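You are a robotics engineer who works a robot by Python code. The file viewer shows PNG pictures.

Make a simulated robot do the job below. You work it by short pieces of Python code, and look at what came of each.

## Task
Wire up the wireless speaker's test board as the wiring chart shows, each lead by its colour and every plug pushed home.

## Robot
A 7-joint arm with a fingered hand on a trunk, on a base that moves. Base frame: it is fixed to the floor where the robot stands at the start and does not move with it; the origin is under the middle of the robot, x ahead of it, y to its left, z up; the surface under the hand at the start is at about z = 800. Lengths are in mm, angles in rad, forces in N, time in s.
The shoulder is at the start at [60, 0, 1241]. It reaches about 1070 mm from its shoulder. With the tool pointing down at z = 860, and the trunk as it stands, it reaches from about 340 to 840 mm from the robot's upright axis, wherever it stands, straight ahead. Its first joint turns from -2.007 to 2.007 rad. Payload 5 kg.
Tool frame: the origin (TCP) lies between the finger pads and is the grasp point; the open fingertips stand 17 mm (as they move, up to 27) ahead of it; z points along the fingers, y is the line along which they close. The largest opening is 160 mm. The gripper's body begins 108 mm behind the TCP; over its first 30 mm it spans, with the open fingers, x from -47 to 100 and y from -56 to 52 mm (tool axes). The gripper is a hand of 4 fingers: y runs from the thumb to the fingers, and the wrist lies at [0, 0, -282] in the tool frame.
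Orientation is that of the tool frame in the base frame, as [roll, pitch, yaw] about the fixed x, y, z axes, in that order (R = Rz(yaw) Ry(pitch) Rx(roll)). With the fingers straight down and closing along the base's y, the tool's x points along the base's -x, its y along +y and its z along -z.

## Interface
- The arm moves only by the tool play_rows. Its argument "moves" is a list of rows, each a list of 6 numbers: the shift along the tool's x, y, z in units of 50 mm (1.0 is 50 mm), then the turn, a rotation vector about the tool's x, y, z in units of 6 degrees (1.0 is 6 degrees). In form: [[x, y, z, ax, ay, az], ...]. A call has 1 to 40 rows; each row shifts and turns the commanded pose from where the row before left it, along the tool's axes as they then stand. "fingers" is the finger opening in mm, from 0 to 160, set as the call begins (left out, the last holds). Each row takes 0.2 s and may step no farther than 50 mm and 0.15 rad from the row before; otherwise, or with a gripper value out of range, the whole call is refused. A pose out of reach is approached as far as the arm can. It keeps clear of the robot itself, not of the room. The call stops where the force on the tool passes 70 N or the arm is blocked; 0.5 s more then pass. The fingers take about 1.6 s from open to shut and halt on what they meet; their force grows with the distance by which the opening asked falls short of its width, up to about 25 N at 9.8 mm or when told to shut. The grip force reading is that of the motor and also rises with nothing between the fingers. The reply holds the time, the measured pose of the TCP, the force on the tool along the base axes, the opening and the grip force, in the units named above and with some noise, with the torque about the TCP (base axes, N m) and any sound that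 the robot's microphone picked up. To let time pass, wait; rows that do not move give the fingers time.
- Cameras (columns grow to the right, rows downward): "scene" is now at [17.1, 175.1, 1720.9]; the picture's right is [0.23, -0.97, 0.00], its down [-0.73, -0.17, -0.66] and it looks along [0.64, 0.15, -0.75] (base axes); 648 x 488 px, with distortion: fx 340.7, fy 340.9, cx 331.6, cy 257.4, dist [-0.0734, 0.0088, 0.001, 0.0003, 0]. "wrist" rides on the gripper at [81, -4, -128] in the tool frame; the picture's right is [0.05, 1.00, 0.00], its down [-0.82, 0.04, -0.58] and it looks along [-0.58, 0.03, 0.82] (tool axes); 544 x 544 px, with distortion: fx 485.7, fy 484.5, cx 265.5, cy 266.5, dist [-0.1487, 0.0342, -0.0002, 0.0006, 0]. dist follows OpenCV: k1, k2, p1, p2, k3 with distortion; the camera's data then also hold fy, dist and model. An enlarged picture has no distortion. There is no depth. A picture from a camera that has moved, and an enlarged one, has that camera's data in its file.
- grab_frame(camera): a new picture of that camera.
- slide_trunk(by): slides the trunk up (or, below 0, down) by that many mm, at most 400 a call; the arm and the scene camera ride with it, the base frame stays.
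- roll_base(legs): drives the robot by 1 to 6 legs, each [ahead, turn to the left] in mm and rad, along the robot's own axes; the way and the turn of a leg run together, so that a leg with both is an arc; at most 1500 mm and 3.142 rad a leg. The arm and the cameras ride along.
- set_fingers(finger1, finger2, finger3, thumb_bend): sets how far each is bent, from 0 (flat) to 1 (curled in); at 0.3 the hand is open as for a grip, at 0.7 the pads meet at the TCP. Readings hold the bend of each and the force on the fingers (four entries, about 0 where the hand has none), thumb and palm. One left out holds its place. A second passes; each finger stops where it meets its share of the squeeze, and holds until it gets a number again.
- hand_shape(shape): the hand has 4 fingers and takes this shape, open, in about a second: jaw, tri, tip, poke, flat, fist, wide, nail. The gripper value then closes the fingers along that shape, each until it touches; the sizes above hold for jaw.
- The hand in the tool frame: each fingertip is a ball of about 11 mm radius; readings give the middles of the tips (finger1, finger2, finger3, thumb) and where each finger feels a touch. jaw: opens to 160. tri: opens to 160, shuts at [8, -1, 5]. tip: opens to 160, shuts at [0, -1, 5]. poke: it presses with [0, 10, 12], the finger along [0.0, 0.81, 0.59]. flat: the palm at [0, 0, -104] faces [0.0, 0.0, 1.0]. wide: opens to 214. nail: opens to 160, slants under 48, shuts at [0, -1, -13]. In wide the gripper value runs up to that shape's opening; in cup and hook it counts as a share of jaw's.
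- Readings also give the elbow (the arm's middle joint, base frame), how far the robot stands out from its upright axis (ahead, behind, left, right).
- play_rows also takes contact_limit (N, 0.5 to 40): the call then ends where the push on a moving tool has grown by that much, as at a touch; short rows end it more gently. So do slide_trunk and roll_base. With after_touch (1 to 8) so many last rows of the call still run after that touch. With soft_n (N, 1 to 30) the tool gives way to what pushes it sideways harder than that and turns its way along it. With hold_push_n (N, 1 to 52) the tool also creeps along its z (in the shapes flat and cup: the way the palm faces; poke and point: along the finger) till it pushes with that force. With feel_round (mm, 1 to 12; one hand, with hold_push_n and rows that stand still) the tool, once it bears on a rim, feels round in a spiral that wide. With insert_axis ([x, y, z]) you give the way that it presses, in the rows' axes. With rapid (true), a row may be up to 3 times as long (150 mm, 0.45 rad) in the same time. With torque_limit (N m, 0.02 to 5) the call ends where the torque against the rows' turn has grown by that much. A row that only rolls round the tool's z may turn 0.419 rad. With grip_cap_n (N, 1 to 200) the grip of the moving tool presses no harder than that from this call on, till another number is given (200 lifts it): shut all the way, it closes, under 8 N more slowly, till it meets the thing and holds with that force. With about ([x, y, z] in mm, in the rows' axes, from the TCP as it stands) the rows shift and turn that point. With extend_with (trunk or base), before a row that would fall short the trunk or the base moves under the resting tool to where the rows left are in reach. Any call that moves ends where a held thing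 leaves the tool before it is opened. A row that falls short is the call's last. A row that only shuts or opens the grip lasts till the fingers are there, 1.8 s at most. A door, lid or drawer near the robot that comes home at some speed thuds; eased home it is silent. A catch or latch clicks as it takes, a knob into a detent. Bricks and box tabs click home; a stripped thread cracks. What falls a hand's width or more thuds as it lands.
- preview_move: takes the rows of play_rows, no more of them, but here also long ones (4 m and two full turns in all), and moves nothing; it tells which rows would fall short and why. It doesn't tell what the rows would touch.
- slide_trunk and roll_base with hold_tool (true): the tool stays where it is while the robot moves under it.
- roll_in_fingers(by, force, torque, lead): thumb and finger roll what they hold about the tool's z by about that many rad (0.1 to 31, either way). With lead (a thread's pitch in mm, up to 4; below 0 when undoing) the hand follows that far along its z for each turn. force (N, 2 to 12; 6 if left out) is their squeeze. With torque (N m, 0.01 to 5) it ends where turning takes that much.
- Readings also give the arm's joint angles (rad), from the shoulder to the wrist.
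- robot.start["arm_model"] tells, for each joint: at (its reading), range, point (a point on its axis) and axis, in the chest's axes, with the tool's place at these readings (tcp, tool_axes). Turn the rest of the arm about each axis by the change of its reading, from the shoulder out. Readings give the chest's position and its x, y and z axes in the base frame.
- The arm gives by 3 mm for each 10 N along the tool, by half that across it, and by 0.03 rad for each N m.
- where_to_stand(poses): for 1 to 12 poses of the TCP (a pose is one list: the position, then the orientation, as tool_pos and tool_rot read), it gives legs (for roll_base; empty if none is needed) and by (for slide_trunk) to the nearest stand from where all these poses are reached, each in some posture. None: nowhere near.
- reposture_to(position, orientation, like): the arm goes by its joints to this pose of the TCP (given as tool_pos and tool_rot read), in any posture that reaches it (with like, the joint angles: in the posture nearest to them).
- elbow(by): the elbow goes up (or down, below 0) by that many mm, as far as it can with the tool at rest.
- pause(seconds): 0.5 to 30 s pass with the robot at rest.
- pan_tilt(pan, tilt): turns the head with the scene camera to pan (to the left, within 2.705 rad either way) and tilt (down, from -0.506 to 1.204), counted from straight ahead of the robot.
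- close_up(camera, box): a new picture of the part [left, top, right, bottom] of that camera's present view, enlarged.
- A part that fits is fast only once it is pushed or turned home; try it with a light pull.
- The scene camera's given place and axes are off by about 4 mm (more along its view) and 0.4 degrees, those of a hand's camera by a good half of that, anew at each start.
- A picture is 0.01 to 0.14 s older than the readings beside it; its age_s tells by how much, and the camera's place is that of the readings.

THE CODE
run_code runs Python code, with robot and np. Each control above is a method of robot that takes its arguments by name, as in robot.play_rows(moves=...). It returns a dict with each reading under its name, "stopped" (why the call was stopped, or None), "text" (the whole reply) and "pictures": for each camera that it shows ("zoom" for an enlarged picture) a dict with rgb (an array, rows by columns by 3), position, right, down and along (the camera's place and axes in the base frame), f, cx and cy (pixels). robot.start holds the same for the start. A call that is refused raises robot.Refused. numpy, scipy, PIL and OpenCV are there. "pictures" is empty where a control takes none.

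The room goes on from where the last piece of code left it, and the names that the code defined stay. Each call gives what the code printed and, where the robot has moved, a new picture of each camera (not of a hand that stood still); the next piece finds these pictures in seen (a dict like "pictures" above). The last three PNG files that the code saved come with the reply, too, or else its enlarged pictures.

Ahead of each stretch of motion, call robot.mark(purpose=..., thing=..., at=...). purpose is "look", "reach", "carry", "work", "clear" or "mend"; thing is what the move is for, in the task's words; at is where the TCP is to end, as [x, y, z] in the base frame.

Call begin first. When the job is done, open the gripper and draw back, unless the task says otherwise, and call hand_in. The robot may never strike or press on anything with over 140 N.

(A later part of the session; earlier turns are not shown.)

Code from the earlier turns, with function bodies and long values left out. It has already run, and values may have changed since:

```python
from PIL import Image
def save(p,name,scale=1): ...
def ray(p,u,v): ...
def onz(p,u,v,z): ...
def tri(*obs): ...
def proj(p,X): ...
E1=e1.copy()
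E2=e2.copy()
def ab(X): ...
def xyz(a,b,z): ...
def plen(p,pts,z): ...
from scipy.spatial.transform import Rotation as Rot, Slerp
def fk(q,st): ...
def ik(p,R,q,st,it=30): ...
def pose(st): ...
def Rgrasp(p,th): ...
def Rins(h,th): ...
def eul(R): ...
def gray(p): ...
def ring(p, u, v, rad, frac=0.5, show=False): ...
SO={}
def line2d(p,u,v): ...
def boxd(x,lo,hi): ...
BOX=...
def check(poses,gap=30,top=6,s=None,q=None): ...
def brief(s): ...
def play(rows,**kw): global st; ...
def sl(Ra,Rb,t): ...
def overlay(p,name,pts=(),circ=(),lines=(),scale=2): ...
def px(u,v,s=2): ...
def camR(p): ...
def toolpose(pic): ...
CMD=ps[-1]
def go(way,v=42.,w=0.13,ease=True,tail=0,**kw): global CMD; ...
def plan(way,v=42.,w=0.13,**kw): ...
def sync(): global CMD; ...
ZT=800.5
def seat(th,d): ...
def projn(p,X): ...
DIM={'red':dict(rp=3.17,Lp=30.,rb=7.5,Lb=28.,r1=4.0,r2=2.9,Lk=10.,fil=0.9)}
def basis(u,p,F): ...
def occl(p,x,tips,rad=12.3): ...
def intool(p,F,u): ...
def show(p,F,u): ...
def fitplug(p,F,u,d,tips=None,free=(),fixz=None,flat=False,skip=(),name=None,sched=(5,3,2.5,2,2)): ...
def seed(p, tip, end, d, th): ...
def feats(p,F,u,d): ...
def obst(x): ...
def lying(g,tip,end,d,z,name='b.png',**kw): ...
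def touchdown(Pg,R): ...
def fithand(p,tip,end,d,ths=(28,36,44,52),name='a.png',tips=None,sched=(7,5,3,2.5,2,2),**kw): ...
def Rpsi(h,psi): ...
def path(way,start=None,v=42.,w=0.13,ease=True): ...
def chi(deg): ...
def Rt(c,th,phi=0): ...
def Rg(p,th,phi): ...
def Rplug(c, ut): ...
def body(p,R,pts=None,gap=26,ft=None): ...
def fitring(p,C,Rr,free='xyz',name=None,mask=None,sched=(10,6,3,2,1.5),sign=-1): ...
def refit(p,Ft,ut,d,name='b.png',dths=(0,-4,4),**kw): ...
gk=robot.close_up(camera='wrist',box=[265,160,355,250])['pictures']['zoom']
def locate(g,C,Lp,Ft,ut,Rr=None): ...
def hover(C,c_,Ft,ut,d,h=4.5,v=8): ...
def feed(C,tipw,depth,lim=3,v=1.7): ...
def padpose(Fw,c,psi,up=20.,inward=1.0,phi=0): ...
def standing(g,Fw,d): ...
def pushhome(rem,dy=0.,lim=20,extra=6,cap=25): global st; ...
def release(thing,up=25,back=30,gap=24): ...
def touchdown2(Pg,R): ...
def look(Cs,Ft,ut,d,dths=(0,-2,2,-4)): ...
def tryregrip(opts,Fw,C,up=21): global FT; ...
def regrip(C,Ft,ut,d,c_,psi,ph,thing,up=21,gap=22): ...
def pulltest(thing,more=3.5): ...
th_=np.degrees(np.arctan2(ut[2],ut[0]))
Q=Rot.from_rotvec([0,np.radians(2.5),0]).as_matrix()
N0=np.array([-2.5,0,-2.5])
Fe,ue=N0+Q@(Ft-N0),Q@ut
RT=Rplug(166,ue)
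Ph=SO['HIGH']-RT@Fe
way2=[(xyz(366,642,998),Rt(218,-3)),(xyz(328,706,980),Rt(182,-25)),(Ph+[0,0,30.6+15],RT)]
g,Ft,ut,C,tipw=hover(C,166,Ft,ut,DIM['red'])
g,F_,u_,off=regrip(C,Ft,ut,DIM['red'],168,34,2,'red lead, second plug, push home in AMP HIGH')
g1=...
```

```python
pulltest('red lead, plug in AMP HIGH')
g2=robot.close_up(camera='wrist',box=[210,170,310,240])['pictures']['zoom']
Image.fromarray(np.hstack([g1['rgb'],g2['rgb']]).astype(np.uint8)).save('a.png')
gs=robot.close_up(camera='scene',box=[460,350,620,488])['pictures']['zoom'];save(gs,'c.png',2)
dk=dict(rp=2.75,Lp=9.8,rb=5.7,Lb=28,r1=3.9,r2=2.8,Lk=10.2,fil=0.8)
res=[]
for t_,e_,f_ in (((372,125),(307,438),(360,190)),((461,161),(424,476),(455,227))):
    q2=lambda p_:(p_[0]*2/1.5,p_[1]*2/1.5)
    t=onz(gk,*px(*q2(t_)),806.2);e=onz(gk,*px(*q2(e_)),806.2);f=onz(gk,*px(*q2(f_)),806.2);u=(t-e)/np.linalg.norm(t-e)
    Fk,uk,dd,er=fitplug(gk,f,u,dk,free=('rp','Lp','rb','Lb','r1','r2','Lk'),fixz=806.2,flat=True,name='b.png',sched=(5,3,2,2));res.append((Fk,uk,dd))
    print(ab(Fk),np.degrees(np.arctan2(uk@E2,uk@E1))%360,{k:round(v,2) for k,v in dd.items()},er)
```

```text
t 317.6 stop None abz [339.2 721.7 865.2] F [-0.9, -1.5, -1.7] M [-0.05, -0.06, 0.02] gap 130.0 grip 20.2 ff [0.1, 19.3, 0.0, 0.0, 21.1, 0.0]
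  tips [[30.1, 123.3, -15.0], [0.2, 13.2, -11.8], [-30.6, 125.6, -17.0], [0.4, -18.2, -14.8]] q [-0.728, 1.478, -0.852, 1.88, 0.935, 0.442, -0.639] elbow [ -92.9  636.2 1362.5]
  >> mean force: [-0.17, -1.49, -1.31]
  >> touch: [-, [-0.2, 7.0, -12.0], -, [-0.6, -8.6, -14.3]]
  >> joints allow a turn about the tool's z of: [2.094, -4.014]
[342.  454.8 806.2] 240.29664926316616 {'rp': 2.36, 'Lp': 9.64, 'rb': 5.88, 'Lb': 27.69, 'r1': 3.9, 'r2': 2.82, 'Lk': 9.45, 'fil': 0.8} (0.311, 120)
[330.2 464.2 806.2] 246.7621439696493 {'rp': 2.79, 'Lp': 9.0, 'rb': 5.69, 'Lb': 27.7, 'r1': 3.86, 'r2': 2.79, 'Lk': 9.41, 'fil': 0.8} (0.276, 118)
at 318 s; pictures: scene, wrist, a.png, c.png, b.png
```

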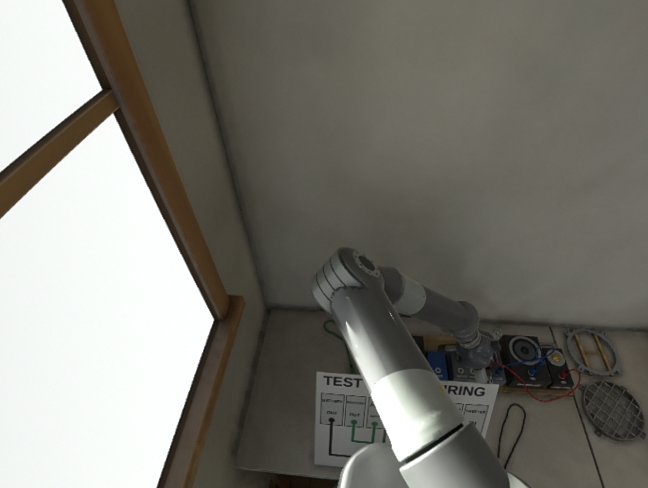

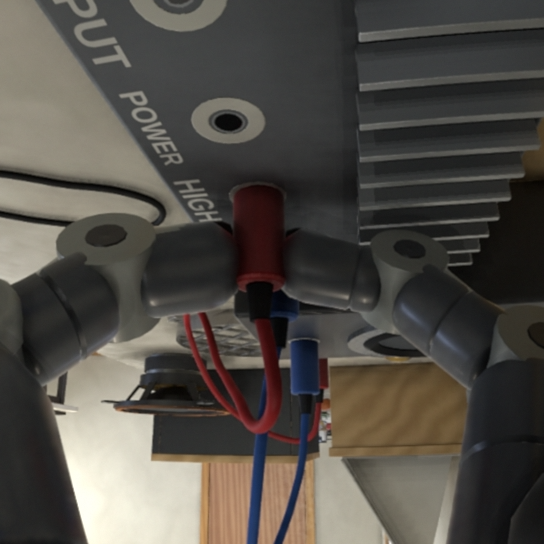

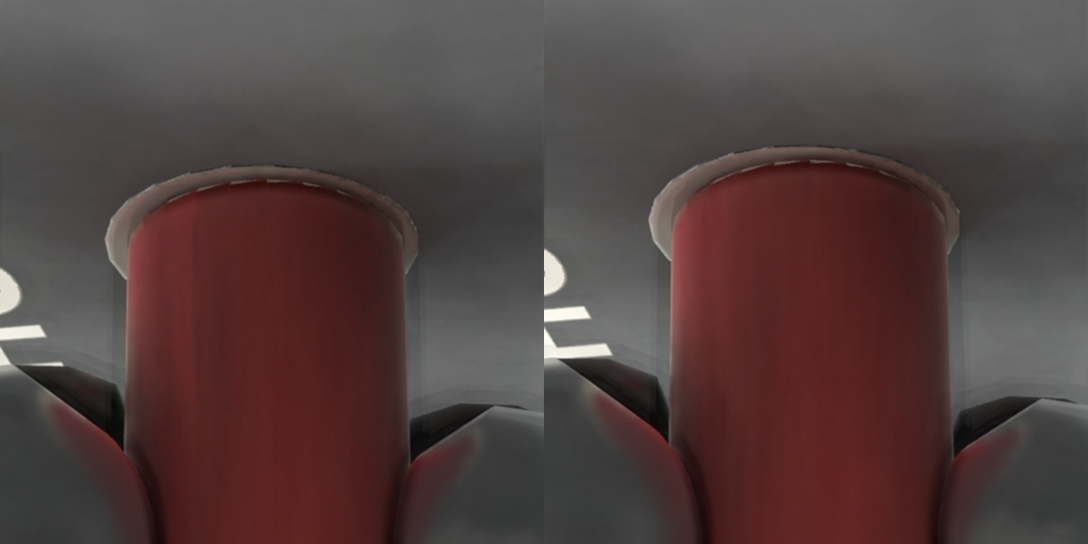

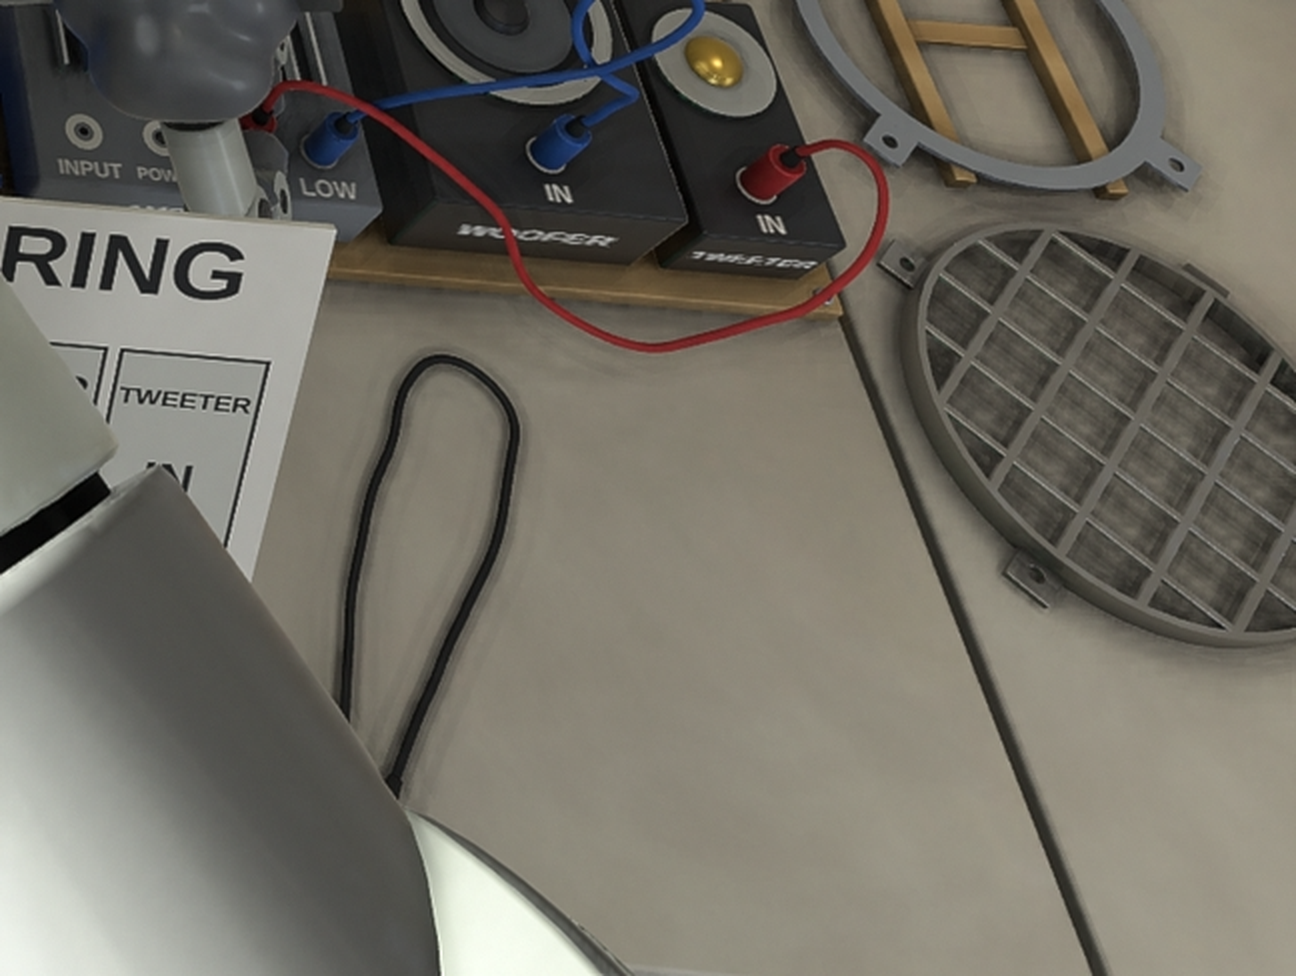

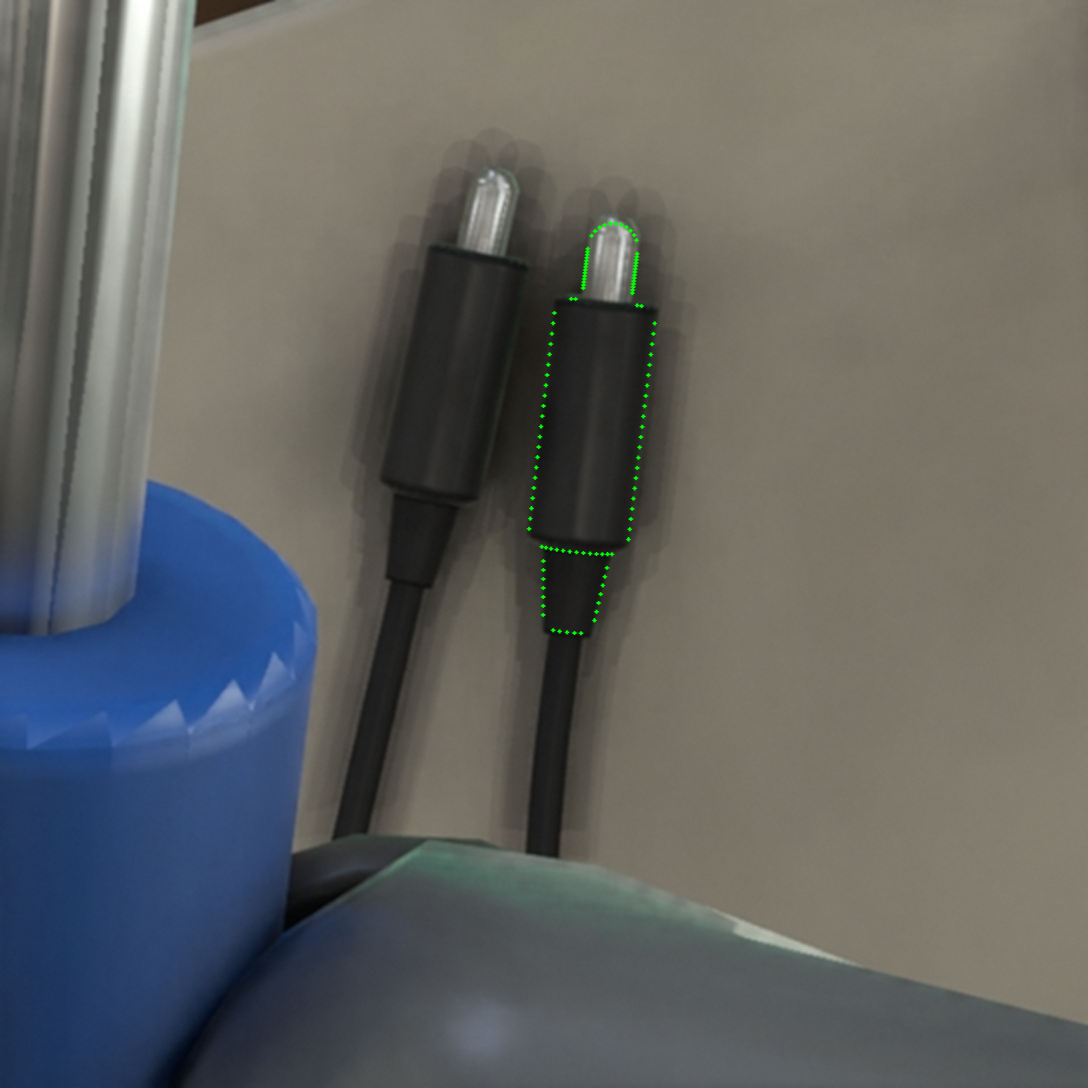

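```python
DIM['black']=dict(rp=2.75,Lp=9.5,rb=5.65,Lb=28.0,r1=3.85,r2=2.78,Lk=9.9,fil=0.8)
SB=xyz(-8.5,0,0)
print('R',[ab(onz(gs,*px(*p_),802.5)+SB)[:2].round().tolist() for p_ in ((395,780),(425,705),(455,635),(490,560),(510,480),(512,420),(445,358))])
print('L',[ab(onz(gs,*px(*p_),802.5)+SB)[:2].round().tolist() for p_ in ((345,715),(348,640),(357,560),(375,485),(397,410))])
o_=[ray(gs,*px(*p_)) for p_ in ((300,85),(400,130),(505,220),(540,295),(650,348),(820,300))]
for z in (840,870,900):print('red cord if z',z,[ab(o+dv*(z-o[2])/dv[2]+SB)[:2].round().tolist() for o,dv in o_])
```

```text
R [[360.0, 478.0], [380.0, 506.0], [400.0, 534.0], [423.0, 566.0], [441.0, 600.0], [449.0, 626.0], [426.0, 651.0]]
L [[345.0, 500.0], [353.0, 528.0], [365.0, 560.0], [380.0, 592.0], [398.0, 626.0]]
red cord if z 840 [[372.0, 762.0], [415.0, 744.0], [452.0, 704.0], [458.0, 670.0], [500.0, 651.0], [585.0, 680.0]]
red cord if z 870 [[358.0, 748.0], [399.0, 730.0], [436.0, 691.0], [442.0, 658.0], [483.0, 640.0], [564.0, 668.0]]
red cord if z 900 [[344.0, 733.0], [384.0, 716.0], [420.0, 678.0], [425.0, 646.0], [465.0, 628.0], [544.0, 656.0]]
at 318 s; pictures: none, as the robot has not moved
```

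```python
BOX['redH']=((321,712,850),(345,728,935));BOX['redG']=((345,640,850),(590,735,935))
Rs_=Rt(228,12,4.5);Gs=xyz(385,508,803)
Ps=Gs-Rs_@np.array([0,-1,-2.5]);print(ab(Ps))
sync();P1,R1=CMD;FT=None;Pc=P1-R1[:,2]*30+[0,0,25]
way=[(xyz(300,712,1000),Rt(190,-12)),(xyz(362,650,1030),Rt(220,0)),(xyz(428,545,975),Rt(226,6,2)),(xyz(412,512,885),Rs_),(Ps+[0,0,28],Rs_)]
q=check(path([(Pc,R1)],start=CMD,v=22)[1],gap=24)
q=check(path(way,start=(Pc,R1))[1],q=q,gap=26,top=10);check([(Ps,Rs_)],q=q,gap=26,top=12)
```

```text
[383.8 508.4 800.6]
4 rows; ikerr 0.0 q [-0.8, 1.39, -0.92, 1.96, 0.87, 0.51, -0.65] elbow [-111.7  619.8 1395.2]
   [((0.7, 1), ('th', 'redH')), ((3.1, 0), ('f2', 'redG')), ((5.5, 0), ('f2', 'redH')), ((8.9, 0), ('f2', 'fins')), ((10.0, 0), ('th', 'redG')), ((15.0, 0), ('thm', 'redG'))]
17 rows; ikerr 0.0001 q [0.62, 1.1, -0.19, 2.02, 0.63, 0.38, -2.54] elbow [ 356.5  554.2 1489.4]
   [((-0.4, 13), ('f3', 'redG')), ((0.6, 13), ('f3n', 'redG')), ((7.6, 0), ('th', 'redH')), ((9.0, 0), ('f2', 'redH')), ((20.4, 0), ('f2', 'redG')), ((24.1, 10), ('f3', 'blueW')), ((27.1, 0), ('th', 'redG')), ((27.9, 0), ('thm', 'redH')), ((28.4, 16), ('thm', 'table')), ((28.8, 16), ('th', 'table'))]
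1 rows; ikerr 0.0 q [0.64, 1.17, -0.17, 1.97, 0.65, 0.35, -2.54] elbow [ 367.5  555.7 1463.5]
   [((0.4, 0), ('thm', 'table')), ((0.8, 0), ('th', 'table')), ((2.6, 0), ('f2', 'table')), ((6.3, 0), ('f3', 'table')), ((13.8, 0), ('f3n', 'table')), ((16.0, 0), ('f2m', 'table')), ((18.7, 0), ('f1', 'table')), ((26.3, 0), ('f1n', 'table')), ((26.3, 0), ('f3', 'redG')), ((27.1, 0), ('thk', 'table')), ((44.9, 0), ('f1', 'chart')), ((46.3, 0), ('f3n', 'board'))]
at 318 s; pictures: none, as the robot has not moved
```

```python
release('red lead, plug in AMP HIGH')
way=[(xyz(300,712,1000),Rt(190,-12)),(xyz(362,648,1030),Rt(222,0)),(xyz(425,535,975),Rt(228,6,2)),(xyz(410,505,885),Rs_),(Ps+[0,0,28],Rs_)]
plan(way,gap=26,top=5)
robot.mark(purpose='reach',thing='black lead, to part its two plugs',at=Ps.tolist())
go(way,fingers=21)
g=robot.close_up(camera='wrist',box=[135,0,455,320])['pictures']['zoom']; save(g,'a.png',2)
```

```text
t 319.8 stop None abz [339.5 721.3 866. ] F [-0.4, 0.0, -0.3] M [-0.02, -0.02, -0.02] gap 24.1 grip 0.0 ff [0.0, 0.0, 0.0, 0.1, 0.0, 0.0]
  tips [[29.9, 124.5, -15.0], [-0.1, 22.0, -12.1], [-30.5, 125.6, -15.1], [0.0, -24.6, -13.6]] q [-0.728, 1.475, -0.852, 1.881, 0.934, 0.442, -0.639] elbow [ -88.6  633.9 1361.4]
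  >> mean force: [-0.52, -0.04, -1.67]
  >> joints allow a turn about the tool's z of: [2.094, -4.014]
t 321.1 stop None abz [324.  725.7 914.8] F [0.7, 0.1, -0.1] M [0.03, 0.0, -0.02] gap 24.1 grip 0.1 ff [0.1, 0.0, 0.0, 0.0, 0.1, 0.0]
  tips [[29.9, 124.5, -15.0], [-0.1, 22.0, -12.1], [-30.5, 125.6, -15.1], [0.0, -24.6, -13.6]] q [-0.798, 1.389, -0.916, 1.95, 0.855, 0.511, -0.628] elbow [-112.3  617.4 1394.9]
  >> joints allow a turn about the tool's z of: [2.269, -4.014]
18 rows; ikerr 0.0001 q [0.62, 1.1, -0.19, 2.01, 0.61, 0.39, -2.52] elbow [ 355.6  551.3 1489.3]
   [((7.4, 0), ('th', 'redH')), ((7.5, 14), ('f3n', 'redG')), ((9.0, 0), ('f2', 'redH')), ((9.1, 14), ('f3', 'redG')), ((20.2, 0), ('f2', 'redG'))]
t 325.1 stop None abz [381.7 509.9 826.5] F [0.7, 0.7, -0.6] M [-0.01, -0.03, -0.01] gap 20.4 grip 0.2 ff [0.1, 0.1, 0.0, 0.1, 0.0, 0.0]
  tips [[30.8, 118.6, -9.9], [0.2, 20.8, -11.6], [-30.0, 124.0, -14.0], [-0.6, -22.4, -13.2]] q [0.604, 1.11, -0.206, 2.011, 0.672, 0.394, -2.567] elbow [ 355.1  556.2 1488.3]
  >> joints allow a turn about the tool's z of: [6.283, -1.92]
at 325 s; pictures: scene, wrist, a.png
```

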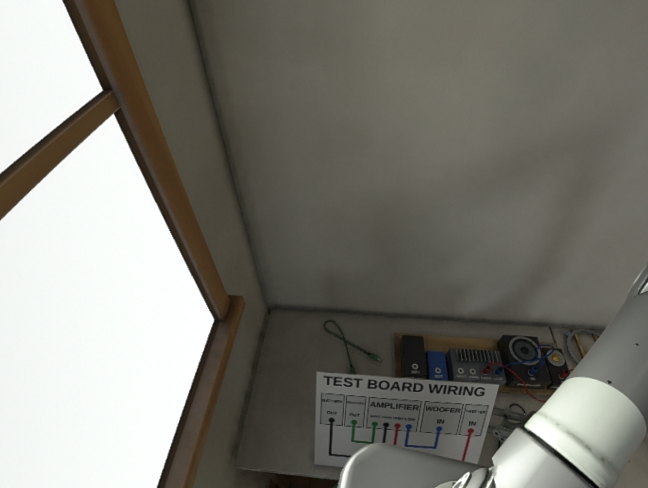

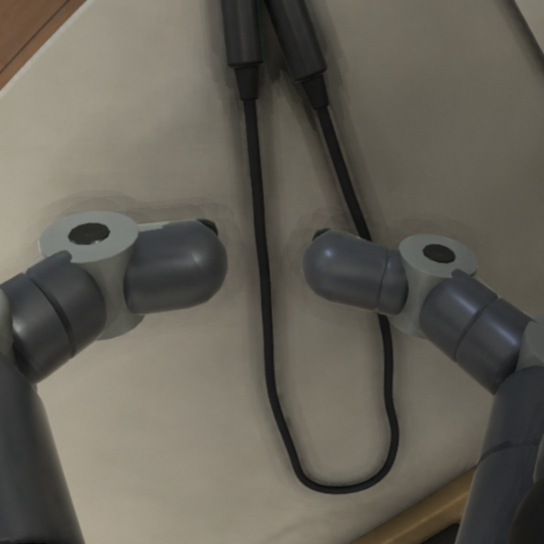

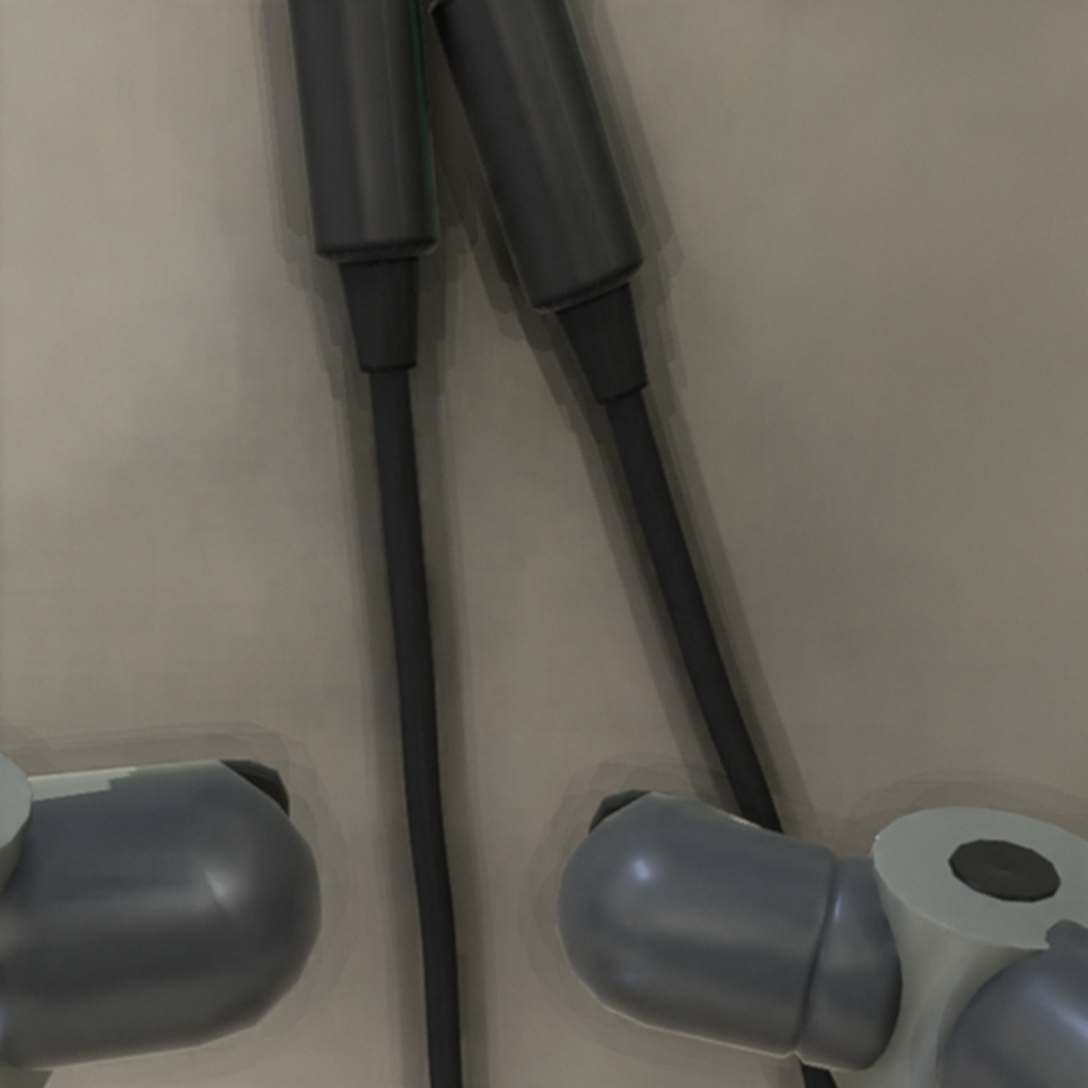

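```python
w=seen['wrist'];cR=onz(w,257,200,803);cL=onz(w,355,205,803);print(ab(cR),ab(cL),'boot',ab(onz(w,250,98,806)))
Rs_=Rt(230,8,3);Ps=cR-Rs_@np.array([0,3,-2.5]);Ps[2]=800.3;print(ab(Ps))
check([(Ps,Rs_)],gap=21,top=8)
sync();go([(Ps+[0,0,4],Rs_)],v=12)
go([(Ps+[0,0,-6],Rs_)],v=1.7,ease=False,contact_limit=3);print(ab(sync()[0]))
Pe=CMD[0]+xyz(58,-16,0)
robot.mark(purpose='work',thing='black lead, draw one plug away from the other',at=Pe.tolist())
go([(Pe+[0,0,0.2],Rt(238,8,3))],v=9,contact_limit=8)
g=robot.close_up(camera='wrist',box=[135,0,455,320])['pictures']['zoom']; save(g,'a.png',1)
```

```text
[379.6 503.5 803. ] [353.9 528.  803. ] boot [359.2 474.9 806. ]
[381.6 501.4 800.3]
1 rows; ikerr 0.0 q [0.72, 1.15, -0.09, 2.04, 0.77, 0.17, -2.63] elbow [ 380.5  534.5 1472. ]
   [((1.5, 0), ('th', 'table')), ((1.7, 0), ('f2', 'table')), ((1.7, 0), ('thm', 'table')), ((5.0, 0), ('f3', 'table')), ((12.6, 0), ('f3n', 'table')), ((13.3, 0), ('f1', 'table')), ((14.7, 0), ('f2m', 'table')), ((21.0, 0), ('f1n', 'table'))]
t 326.1 stop None abz [382.6 501.  805.3] F [-0.2, 0.4, 0.3] M [-0.04, 0.0, 0.03] gap 20.4 grip 0.0 ff [0.0, 0.0, 0.0, 0.0, 0.0, 0.1]
  tips [[30.8, 118.6, -9.9], [0.2, 20.8, -11.6], [-30.0, 124.0, -14.0], [-0.6, -22.4, -13.2]] q [0.719, 1.134, -0.091, 2.051, 0.75, 0.173, -2.616] elbow [ 380.9  531.  1478. ]
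  >> joints allow a turn about the tool's z of: [6.283, -2.094]
t 327.7 stop stopped in row 6: the force on the tool changed by as much as was asked; the commanded pose now lies on the row's line, as far along as the tool got abz [381.3 501.3 799.2] F [-0.5, 0.3, 0.4] M [0.02, 0.02, -0.04] gap 21.3 grip 0.0 ff [0.1, 0.0, 0.1, 0.0, 0.6, 0.2]
  tips [[30.8, 118.6, -9.9], [0.2, 20.8, -11.6], [-30.0, 124.0, -14.0], [-0.6, -22.4, -13.2]] q [0.726, 1.15, -0.084, 2.04, 0.75, 0.162, -2.613] elbow [ 381.9  532.5 1472.6]
  >> touch: [-, -, -, [-7.1, -21.2, -3.2]]
  >> joints allow a turn about the tool's z of: [6.283, -2.269]
  >> stopped in row 6: the force on the tool changed by as much as was asked; the commanded pose now lies on the row's line, as far along as the tool got
[381.7 501.5 799.2]
t 330.8 stop None abz [438.8 486.3 799.7] F [0.1, -0.1, 0.9] M [0.0, 0.02, 0.0] gap 22.1 grip 0.1 ff [0.1, 0.0, 0.0, 0.1, 0.0, 0.0]
  tips [[30.8, 118.6, -9.9], [0.2, 20.8, -11.6], [-30.0, 124.0, -14.0], [-0.6, -22.4, -13.2]] q [0.78, 1.169, -0.131, 1.927, 0.457, 0.265, -2.585] elbow [ 400.3  513.8 1467.6]
  >> joints allow a turn about the tool's z of: [6.283, -1.745]
at 331 s; pictures: scene, wrist, a.png
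```

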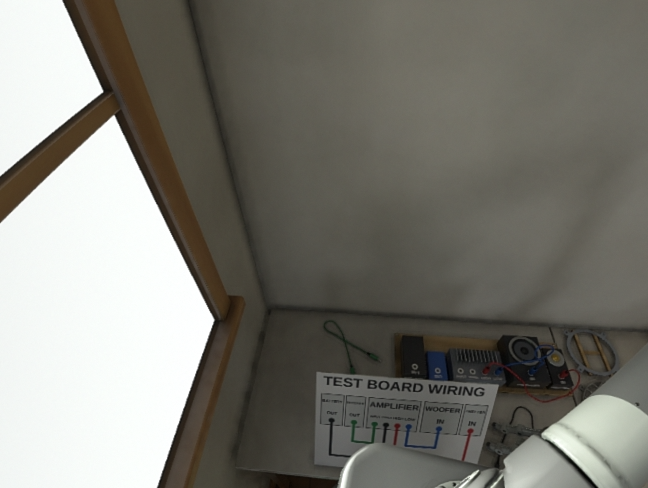

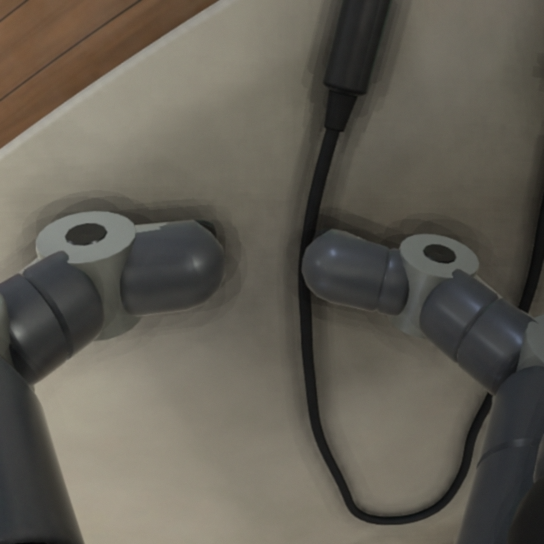

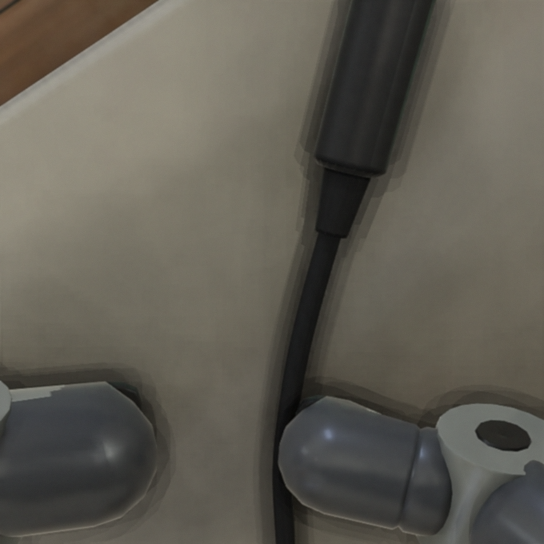

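```python
w=seen['wrist'];e=onz(w,333,128,806.2);m=onz(w,366,5,806.2);u=(m-e)/np.linalg.norm(m-e);F=e+37.9*u
F,u,_,er=fitplug(g,F,u,DIM['black'],fixz=806.2,flat=True,name='b.png');cb=np.degrees(np.arctan2(u@E2,u@E1))%360;print(ab(F),cb,er)
R8=Rt(cb-2,47,9);Pg=F-22*u-R8@seat(47,10.2);print(ab(Pg))
sync();P0,R0=CMD
way=[(P0+R0[:,1]*6+[0,0,5],R0),((P0+Pg)/2+[0,0,28],sl(R0,R8,.45)),(Pg+[0,0,24],R8)]
q=plan(way,v=25,w=0.14,gap=21);check([(Pg,R8)],q=q,gap=21,top=12);print('f3',ab(Pg+R8@[-30,124,-14]))
robot.mark(purpose='reach',thing='black lead, first plug',at=Pg.tolist())
go(way,v=25,w=0.14,fingers=18)
g=robot.close_up(camera='wrist',box=[135,130,375,370])['pictures']['zoom']; save(g,'a.png',2)
```

```text
[382.  431.3 806.2] 229.23681630369202 (0.3, 70)
[388.6 441.3 807.2]
7 rows; ikerr 0.0001 q [0.57, 1.43, -0.38, 1.51, -0.01, 1.34, -2.53] elbow [ 365.4  579.5 1370. ]
   [((8.0, 0), ('th', 'table')), ((8.0, 0), ('thm', 'table')), ((8.5, 0), ('f2', 'table')), ((8.7, 6), ('f1', 'chart')), ((12.0, 0), ('f3', 'table')), ((13.2, 6), ('f1n', 'chart'))]
1 rows; ikerr 0.0 q [0.58, 1.48, -0.37, 1.45, 0.0, 1.34, -2.52] elbow [ 368.3  577.4 1347.5]
   [((-1.6, 0), ('thm', 'table')), ((1.5, 0), ('th', 'table')), ((2.8, 0), ('f3', 'table')), ((6.9, 0), ('f2', 'table')), ((8.3, 0), ('f3n', 'table')), ((14.3, 0), ('thk', 'table')), ((18.0, 0), ('f2m', 'table')), ((19.1, 0), ('f1', 'chart')), ((25.7, 0), ('f1n', 'chart')), ((32.8, 0), ('fore', 'redG')), ((40.4, 0), ('thb', 'table')), ((42.1, 0), ('f2k', 'table'))]
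f3 [318.1 548.3 814.3]
t 332.8 stop None abz [387.8 443.1 833.2] F [-0.5, -0.1, -0.1] M [-0.03, 0.02, 0.01] gap 17.5 grip 0.1 ff [0.0, 0.0, 0.0, 0.0, 0.1, 0.1]
  tips [[29.8, 125.4, -14.9], [0.4, 18.6, -12.4], [-30.3, 124.5, -15.6], [0.4, -21.5, -14.0]] q [0.576, 1.41, -0.368, 1.524, -0.009, 1.319, -2.519] elbow [ 365.2  577.3 1376. ]
  >> joints allow a turn about the tool's z of: [3.665, -1.047]
at 333 s; pictures: scene, wrist, b.png, a.png
```

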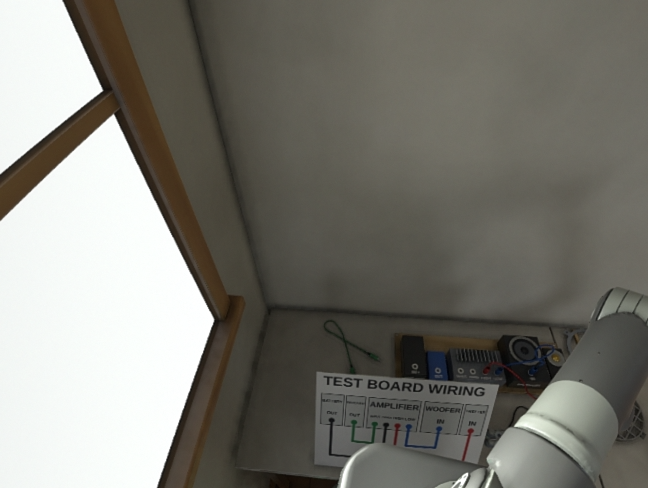

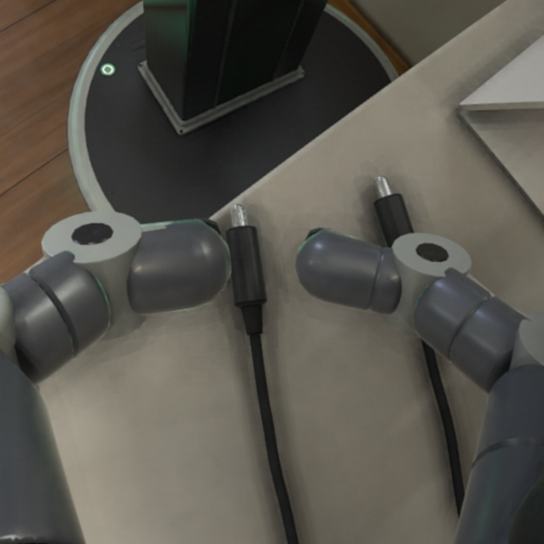

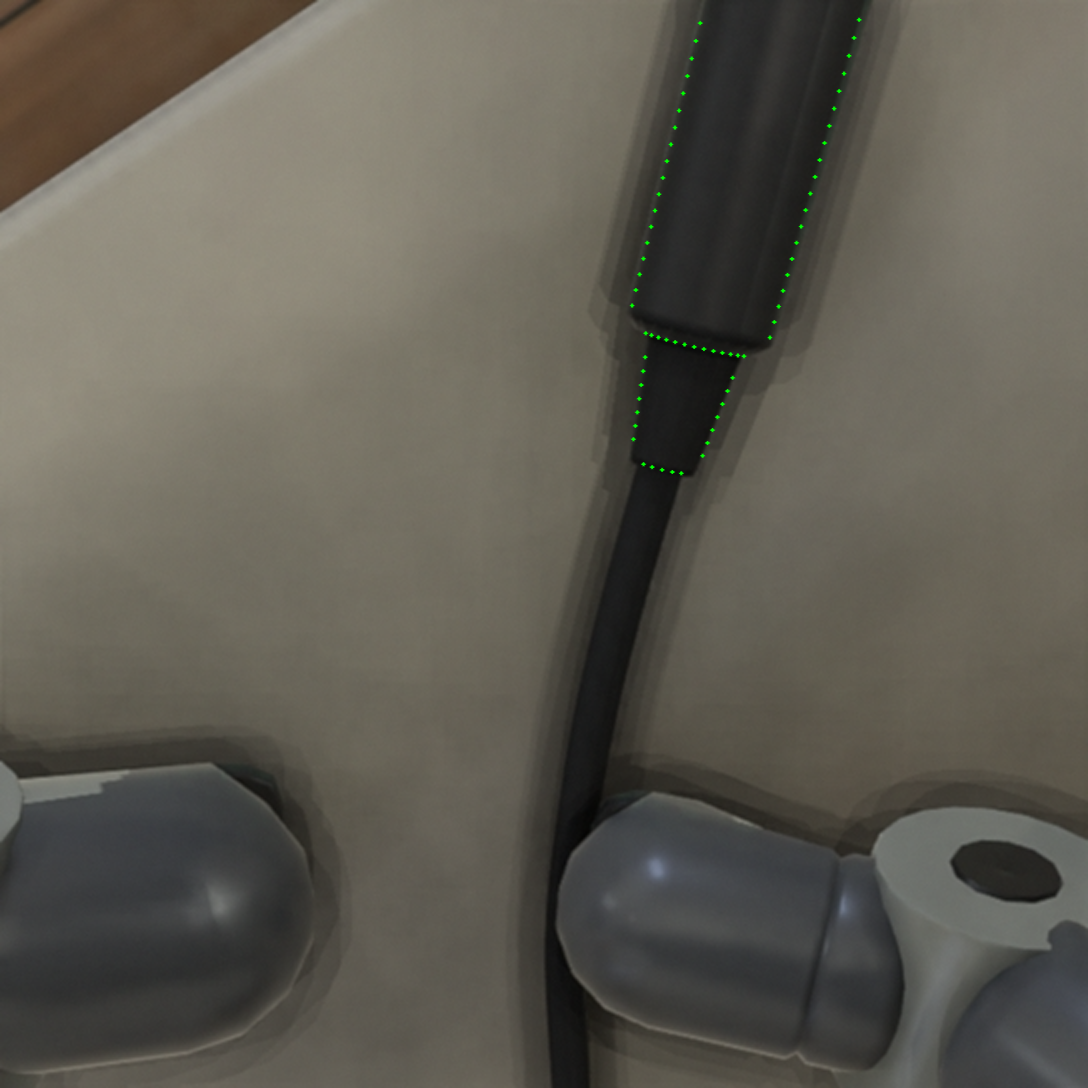

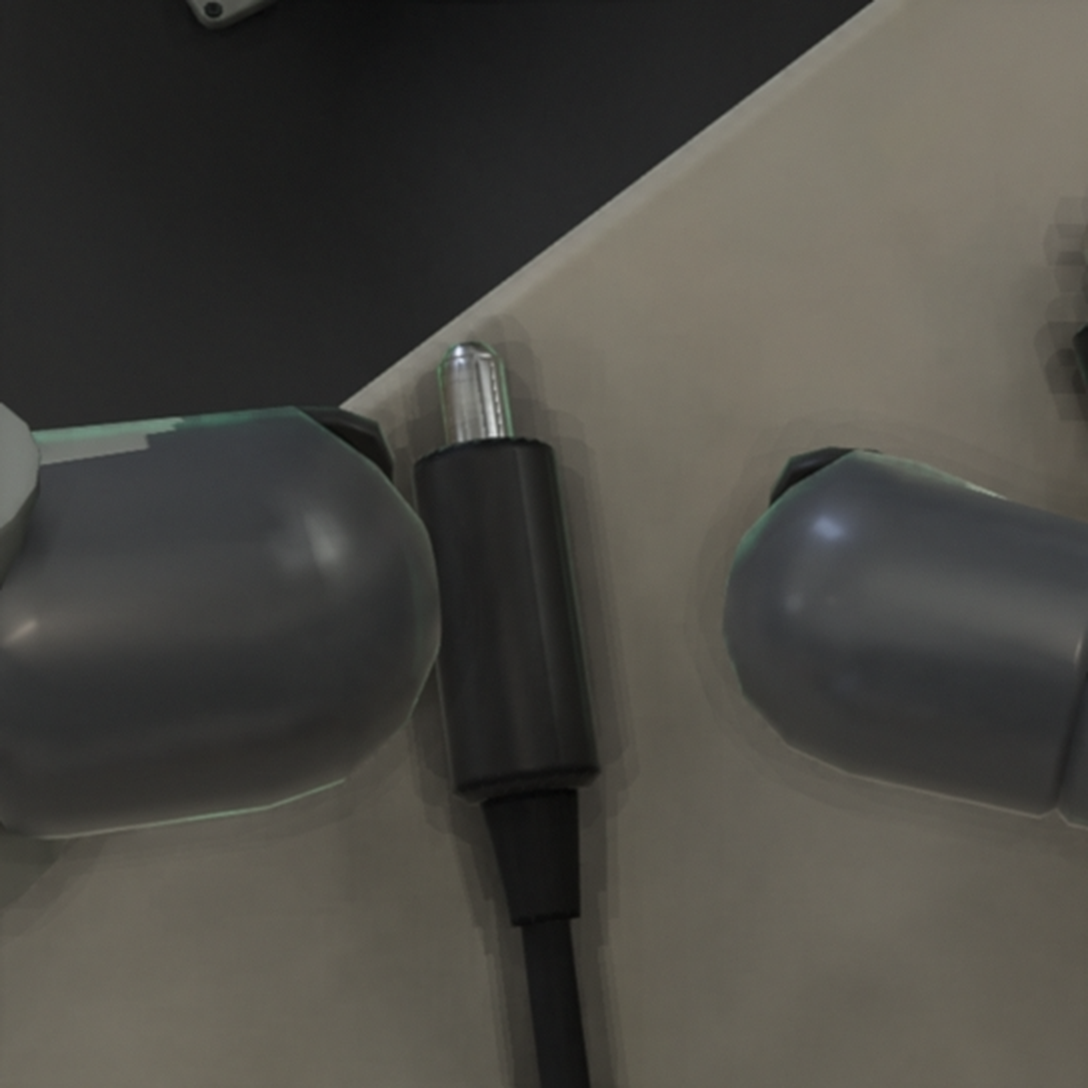

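```python
F,u=lying(g,(468,341),(546,918),DIM['black'],806.2)
Fk,uk,dd,er=fitplug(g,F,u,DIM['black'],free=('rp','Lp','rb','Lb','r1','r2','Lk'),fixz=806.2,flat=True,name='b.png',sched=(4,3,2,2));print({k:round(v,2) for k,v in dd.items()},er,ab(Fk))
cb=np.degrees(np.arctan2(uk@E2,uk@E1))%360;print(cb)
w=seen['wrist'];print('chart corner',ab(onz(w,460,106,802)),'plate edge',ab(onz(w,543,212,802)),'other plug',ab(onz(w,381,177,806)),ab(onz(w,400,235,806)))
for dc in (-2,-5):
    R8=Rt(cb+dc,47,9);Pg=Fk-22*uk-R8@seat(47,10.2);plan([(Pg+[0,0,4],R8)],v=5,gap=18,top=4);check([(Pg,R8)],gap=18,top=10);print('f3',ab(Pg+R8@[-30,124,-14]),'f1',ab(Pg+R8@[30,124,-14]))
```

```text
len 48.2/47.4 (0.565, 111) [381.7 431.3 806.2] yaw -178.3
{'rp': 2.83, 'Lp': 9.62, 'rb': 5.81, 'Lb': 28.14, 'r1': 3.96, 'r2': 2.75, 'Lk': 10.03, 'fil': 0.8} (0.203, 114) [381.7 431.3 806.2]
237.88343809530923
chart corner [262.8 447.2 802. ] plate edge [264.3 509.  802. ] other plug [322.3 449.4 806. ] [332.6 472.  806. ]
6 rows; ikerr 0.0 q [0.52, 1.47, -0.36, 1.48, -0.06, 1.28, -2.53] elbow [ 350.4  593.4 1354.3]
   [((2.1, 5), ('f1', 'chart')), ((2.6, 5), ('thm', 'table')), ((5.8, 5), ('th', 'table')), ((6.8, 5), ('f3', 'table'))]
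1 rows; ikerr 0.0 q [0.52, 1.48, -0.36, 1.47, -0.06, 1.28, -2.53] elbow [ 350.9  593.1 1350.6]
   [((-1.4, 0), ('thm', 'table')), ((1.8, 0), ('th', 'table')), ((2.8, 0), ('f3', 'table')), ((4.2, 0), ('f1', 'chart')), ((6.7, 0), ('f2', 'table')), ((8.3, 0), ('f3n', 'table')), ((12.1, 0), ('f1n', 'chart')), ((14.3, 0), ('thk', 'table')), ((17.0, 0), ('fore', 'redG')), ((17.8, 0), ('f2m', 'table'))]
f3 [301.  537.5 814.3] f1 [283.8 499.7 857.7]
6 rows; ikerr 0.0001 q [0.54, 1.47, -0.36, 1.48, -0.04, 1.3, -2.53] elbow [ 356.8  587.9 1353.8]
   [((2.6, 5), ('thm', 'table')), ((5.8, 5), ('th', 'table')), ((6.8, 5), ('f3', 'table')), ((7.3, 3), ('f1', 'chart'))]
1 rows; ikerr 0.0 q [0.55, 1.48, -0.36, 1.47, -0.04, 1.3, -2.52] elbow [ 357.3  587.6 1350. ]
   [((-1.4, 0), ('thm', 'table')), ((1.8, 0), ('th', 'table')), ((2.8, 0), ('f3', 'table')), ((6.7, 0), ('f2', 'table')), ((8.3, 0), ('f3n', 'table')), ((9.4, 0), ('f1', 'chart')), ((14.3, 0), ('thk', 'table')), ((17.6, 0), ('f1n', 'chart')), ((17.8, 0), ('f2m', 'table')), ((21.4, 0), ('fore', 'redG'))]
f3 [305.7 542.2 814.3] f1 [286.5 505.4 857.7]
at 333 s; pictures: b.png
```

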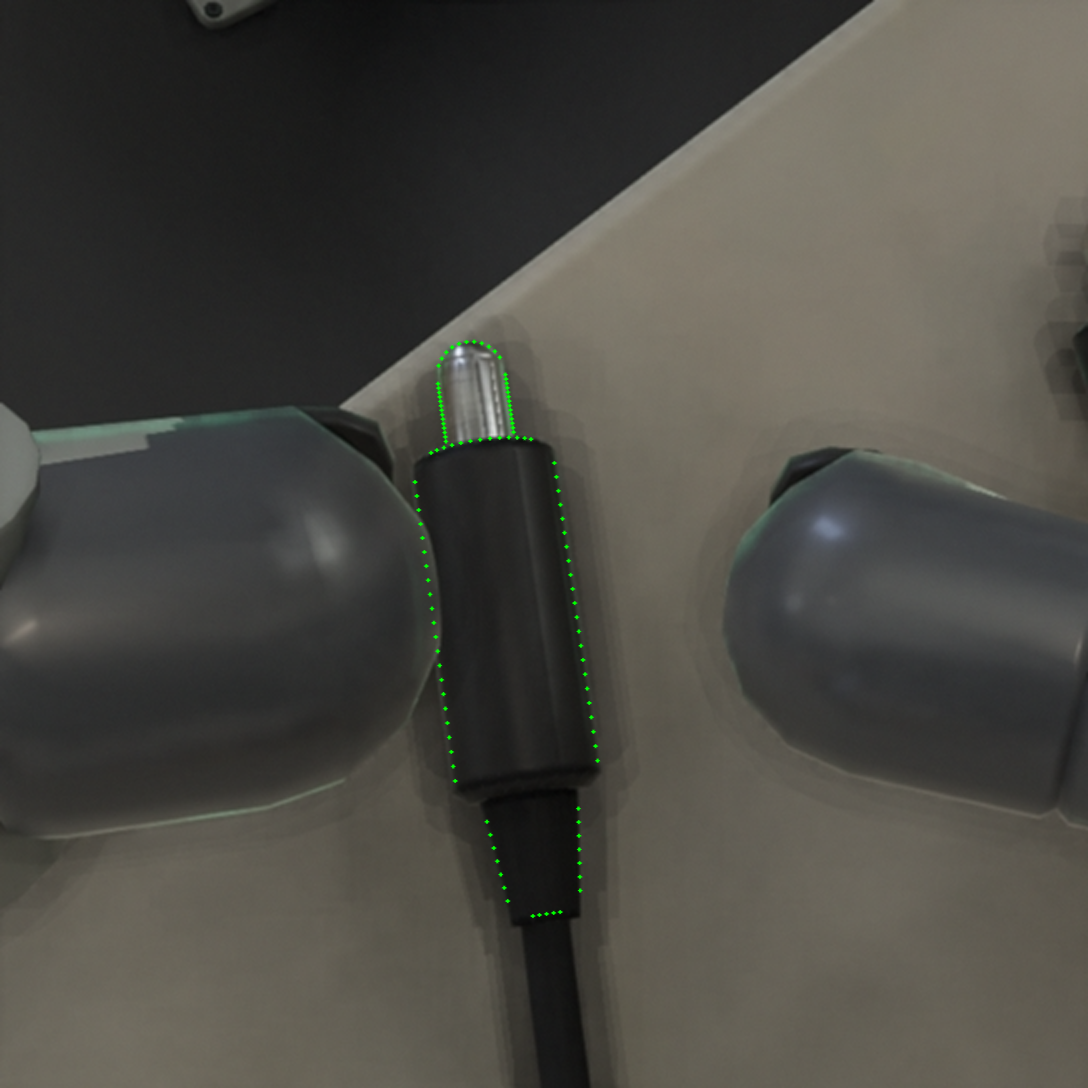

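```python
def obst(x):
    x=ab(x);o=dict(table=x[2]-ZT if x[1]>410 else 999,back=938-x[1],left=x[0]+385)
    for k,(lo,hi) in BOX.items():o[k]=boxd(x,lo,hi)
    u=np.array([157,258.])/302;rel=np.array([x[1]-443,x[2]-803]);y=np.array([x[0],rel@u,rel@np.array([u[1],-u[0]])])
    o['chart']=boxd(y,(-165,0,-3),(270,305,5))
    return o
DIM['black']=dict(rp=2.82,Lp=9.65,rb=5.8,Lb=28.6,r1=3.95,r2=2.77,Lk=10.2,fil=0.8)
R8=Rt(cb-2.5,47,8.8);Pg=Fk-22*uk-R8@seat(47,10.2)
touchdown(Pg,R8)
g=robot.close_up(camera='wrist',box=[135,110,375,350])['pictures']['zoom']; save(g,'a.png',2)
```

```text
t 333.8 stop None abz [388.6 442.1 809.7] F [-0.5, -0.4, 0.7] M [0.0, -0.03, 0.03] gap 17.5 grip 0.0 ff [0.1, 0.0, 0.0, 0.1, 0.0, 0.0]
  tips [[29.8, 125.4, -14.9], [0.4, 18.6, -12.4], [-30.3, 124.5, -15.6], [0.4, -21.5, -14.0]] q [0.534, 1.47, -0.36, 1.471, -0.065, 1.299, -2.531] elbow [ 351.9  591.4 1353.3]
  >> joints allow a turn about the tool's z of: [3.491, -1.047]
t 335.1 stop stopped in row 4: the force on the tool changed by as much as was asked; the commanded pose now lies on the row's line, as far along as the tool got abz [388.8 442.3 808.5] F [-1.2, -0.5, 1.5] M [-0.05, -0.01, 0.04] gap 17.8 grip 0.0 ff [0.1, 0.0, 0.0, 0.0, 1.1, 0.0]
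  tips [[29.8, 125.4, -14.9], [0.4, 18.6, -12.4], [-30.3, 124.5, -15.6], [0.4, -21.5, -14.0]] q [0.536, 1.477, -0.358, 1.464, -0.065, 1.295, -2.527] elbow [ 353.5  588.2 1349.3]
  >> touch: [-, -, -, [-8.2, -23.1, -1.3]]
  >> joints allow a turn about the tool's z of: [3.491, -1.047]
  >> stopped in row 4: the force on the tool changed by as much as was asked; the commanded pose now lies on the row's line, as far along as the tool got
[388.6 441.8 807.7] [386.7 442.3 807.2]
at 335 s; pictures: scene, wrist, a.png
```

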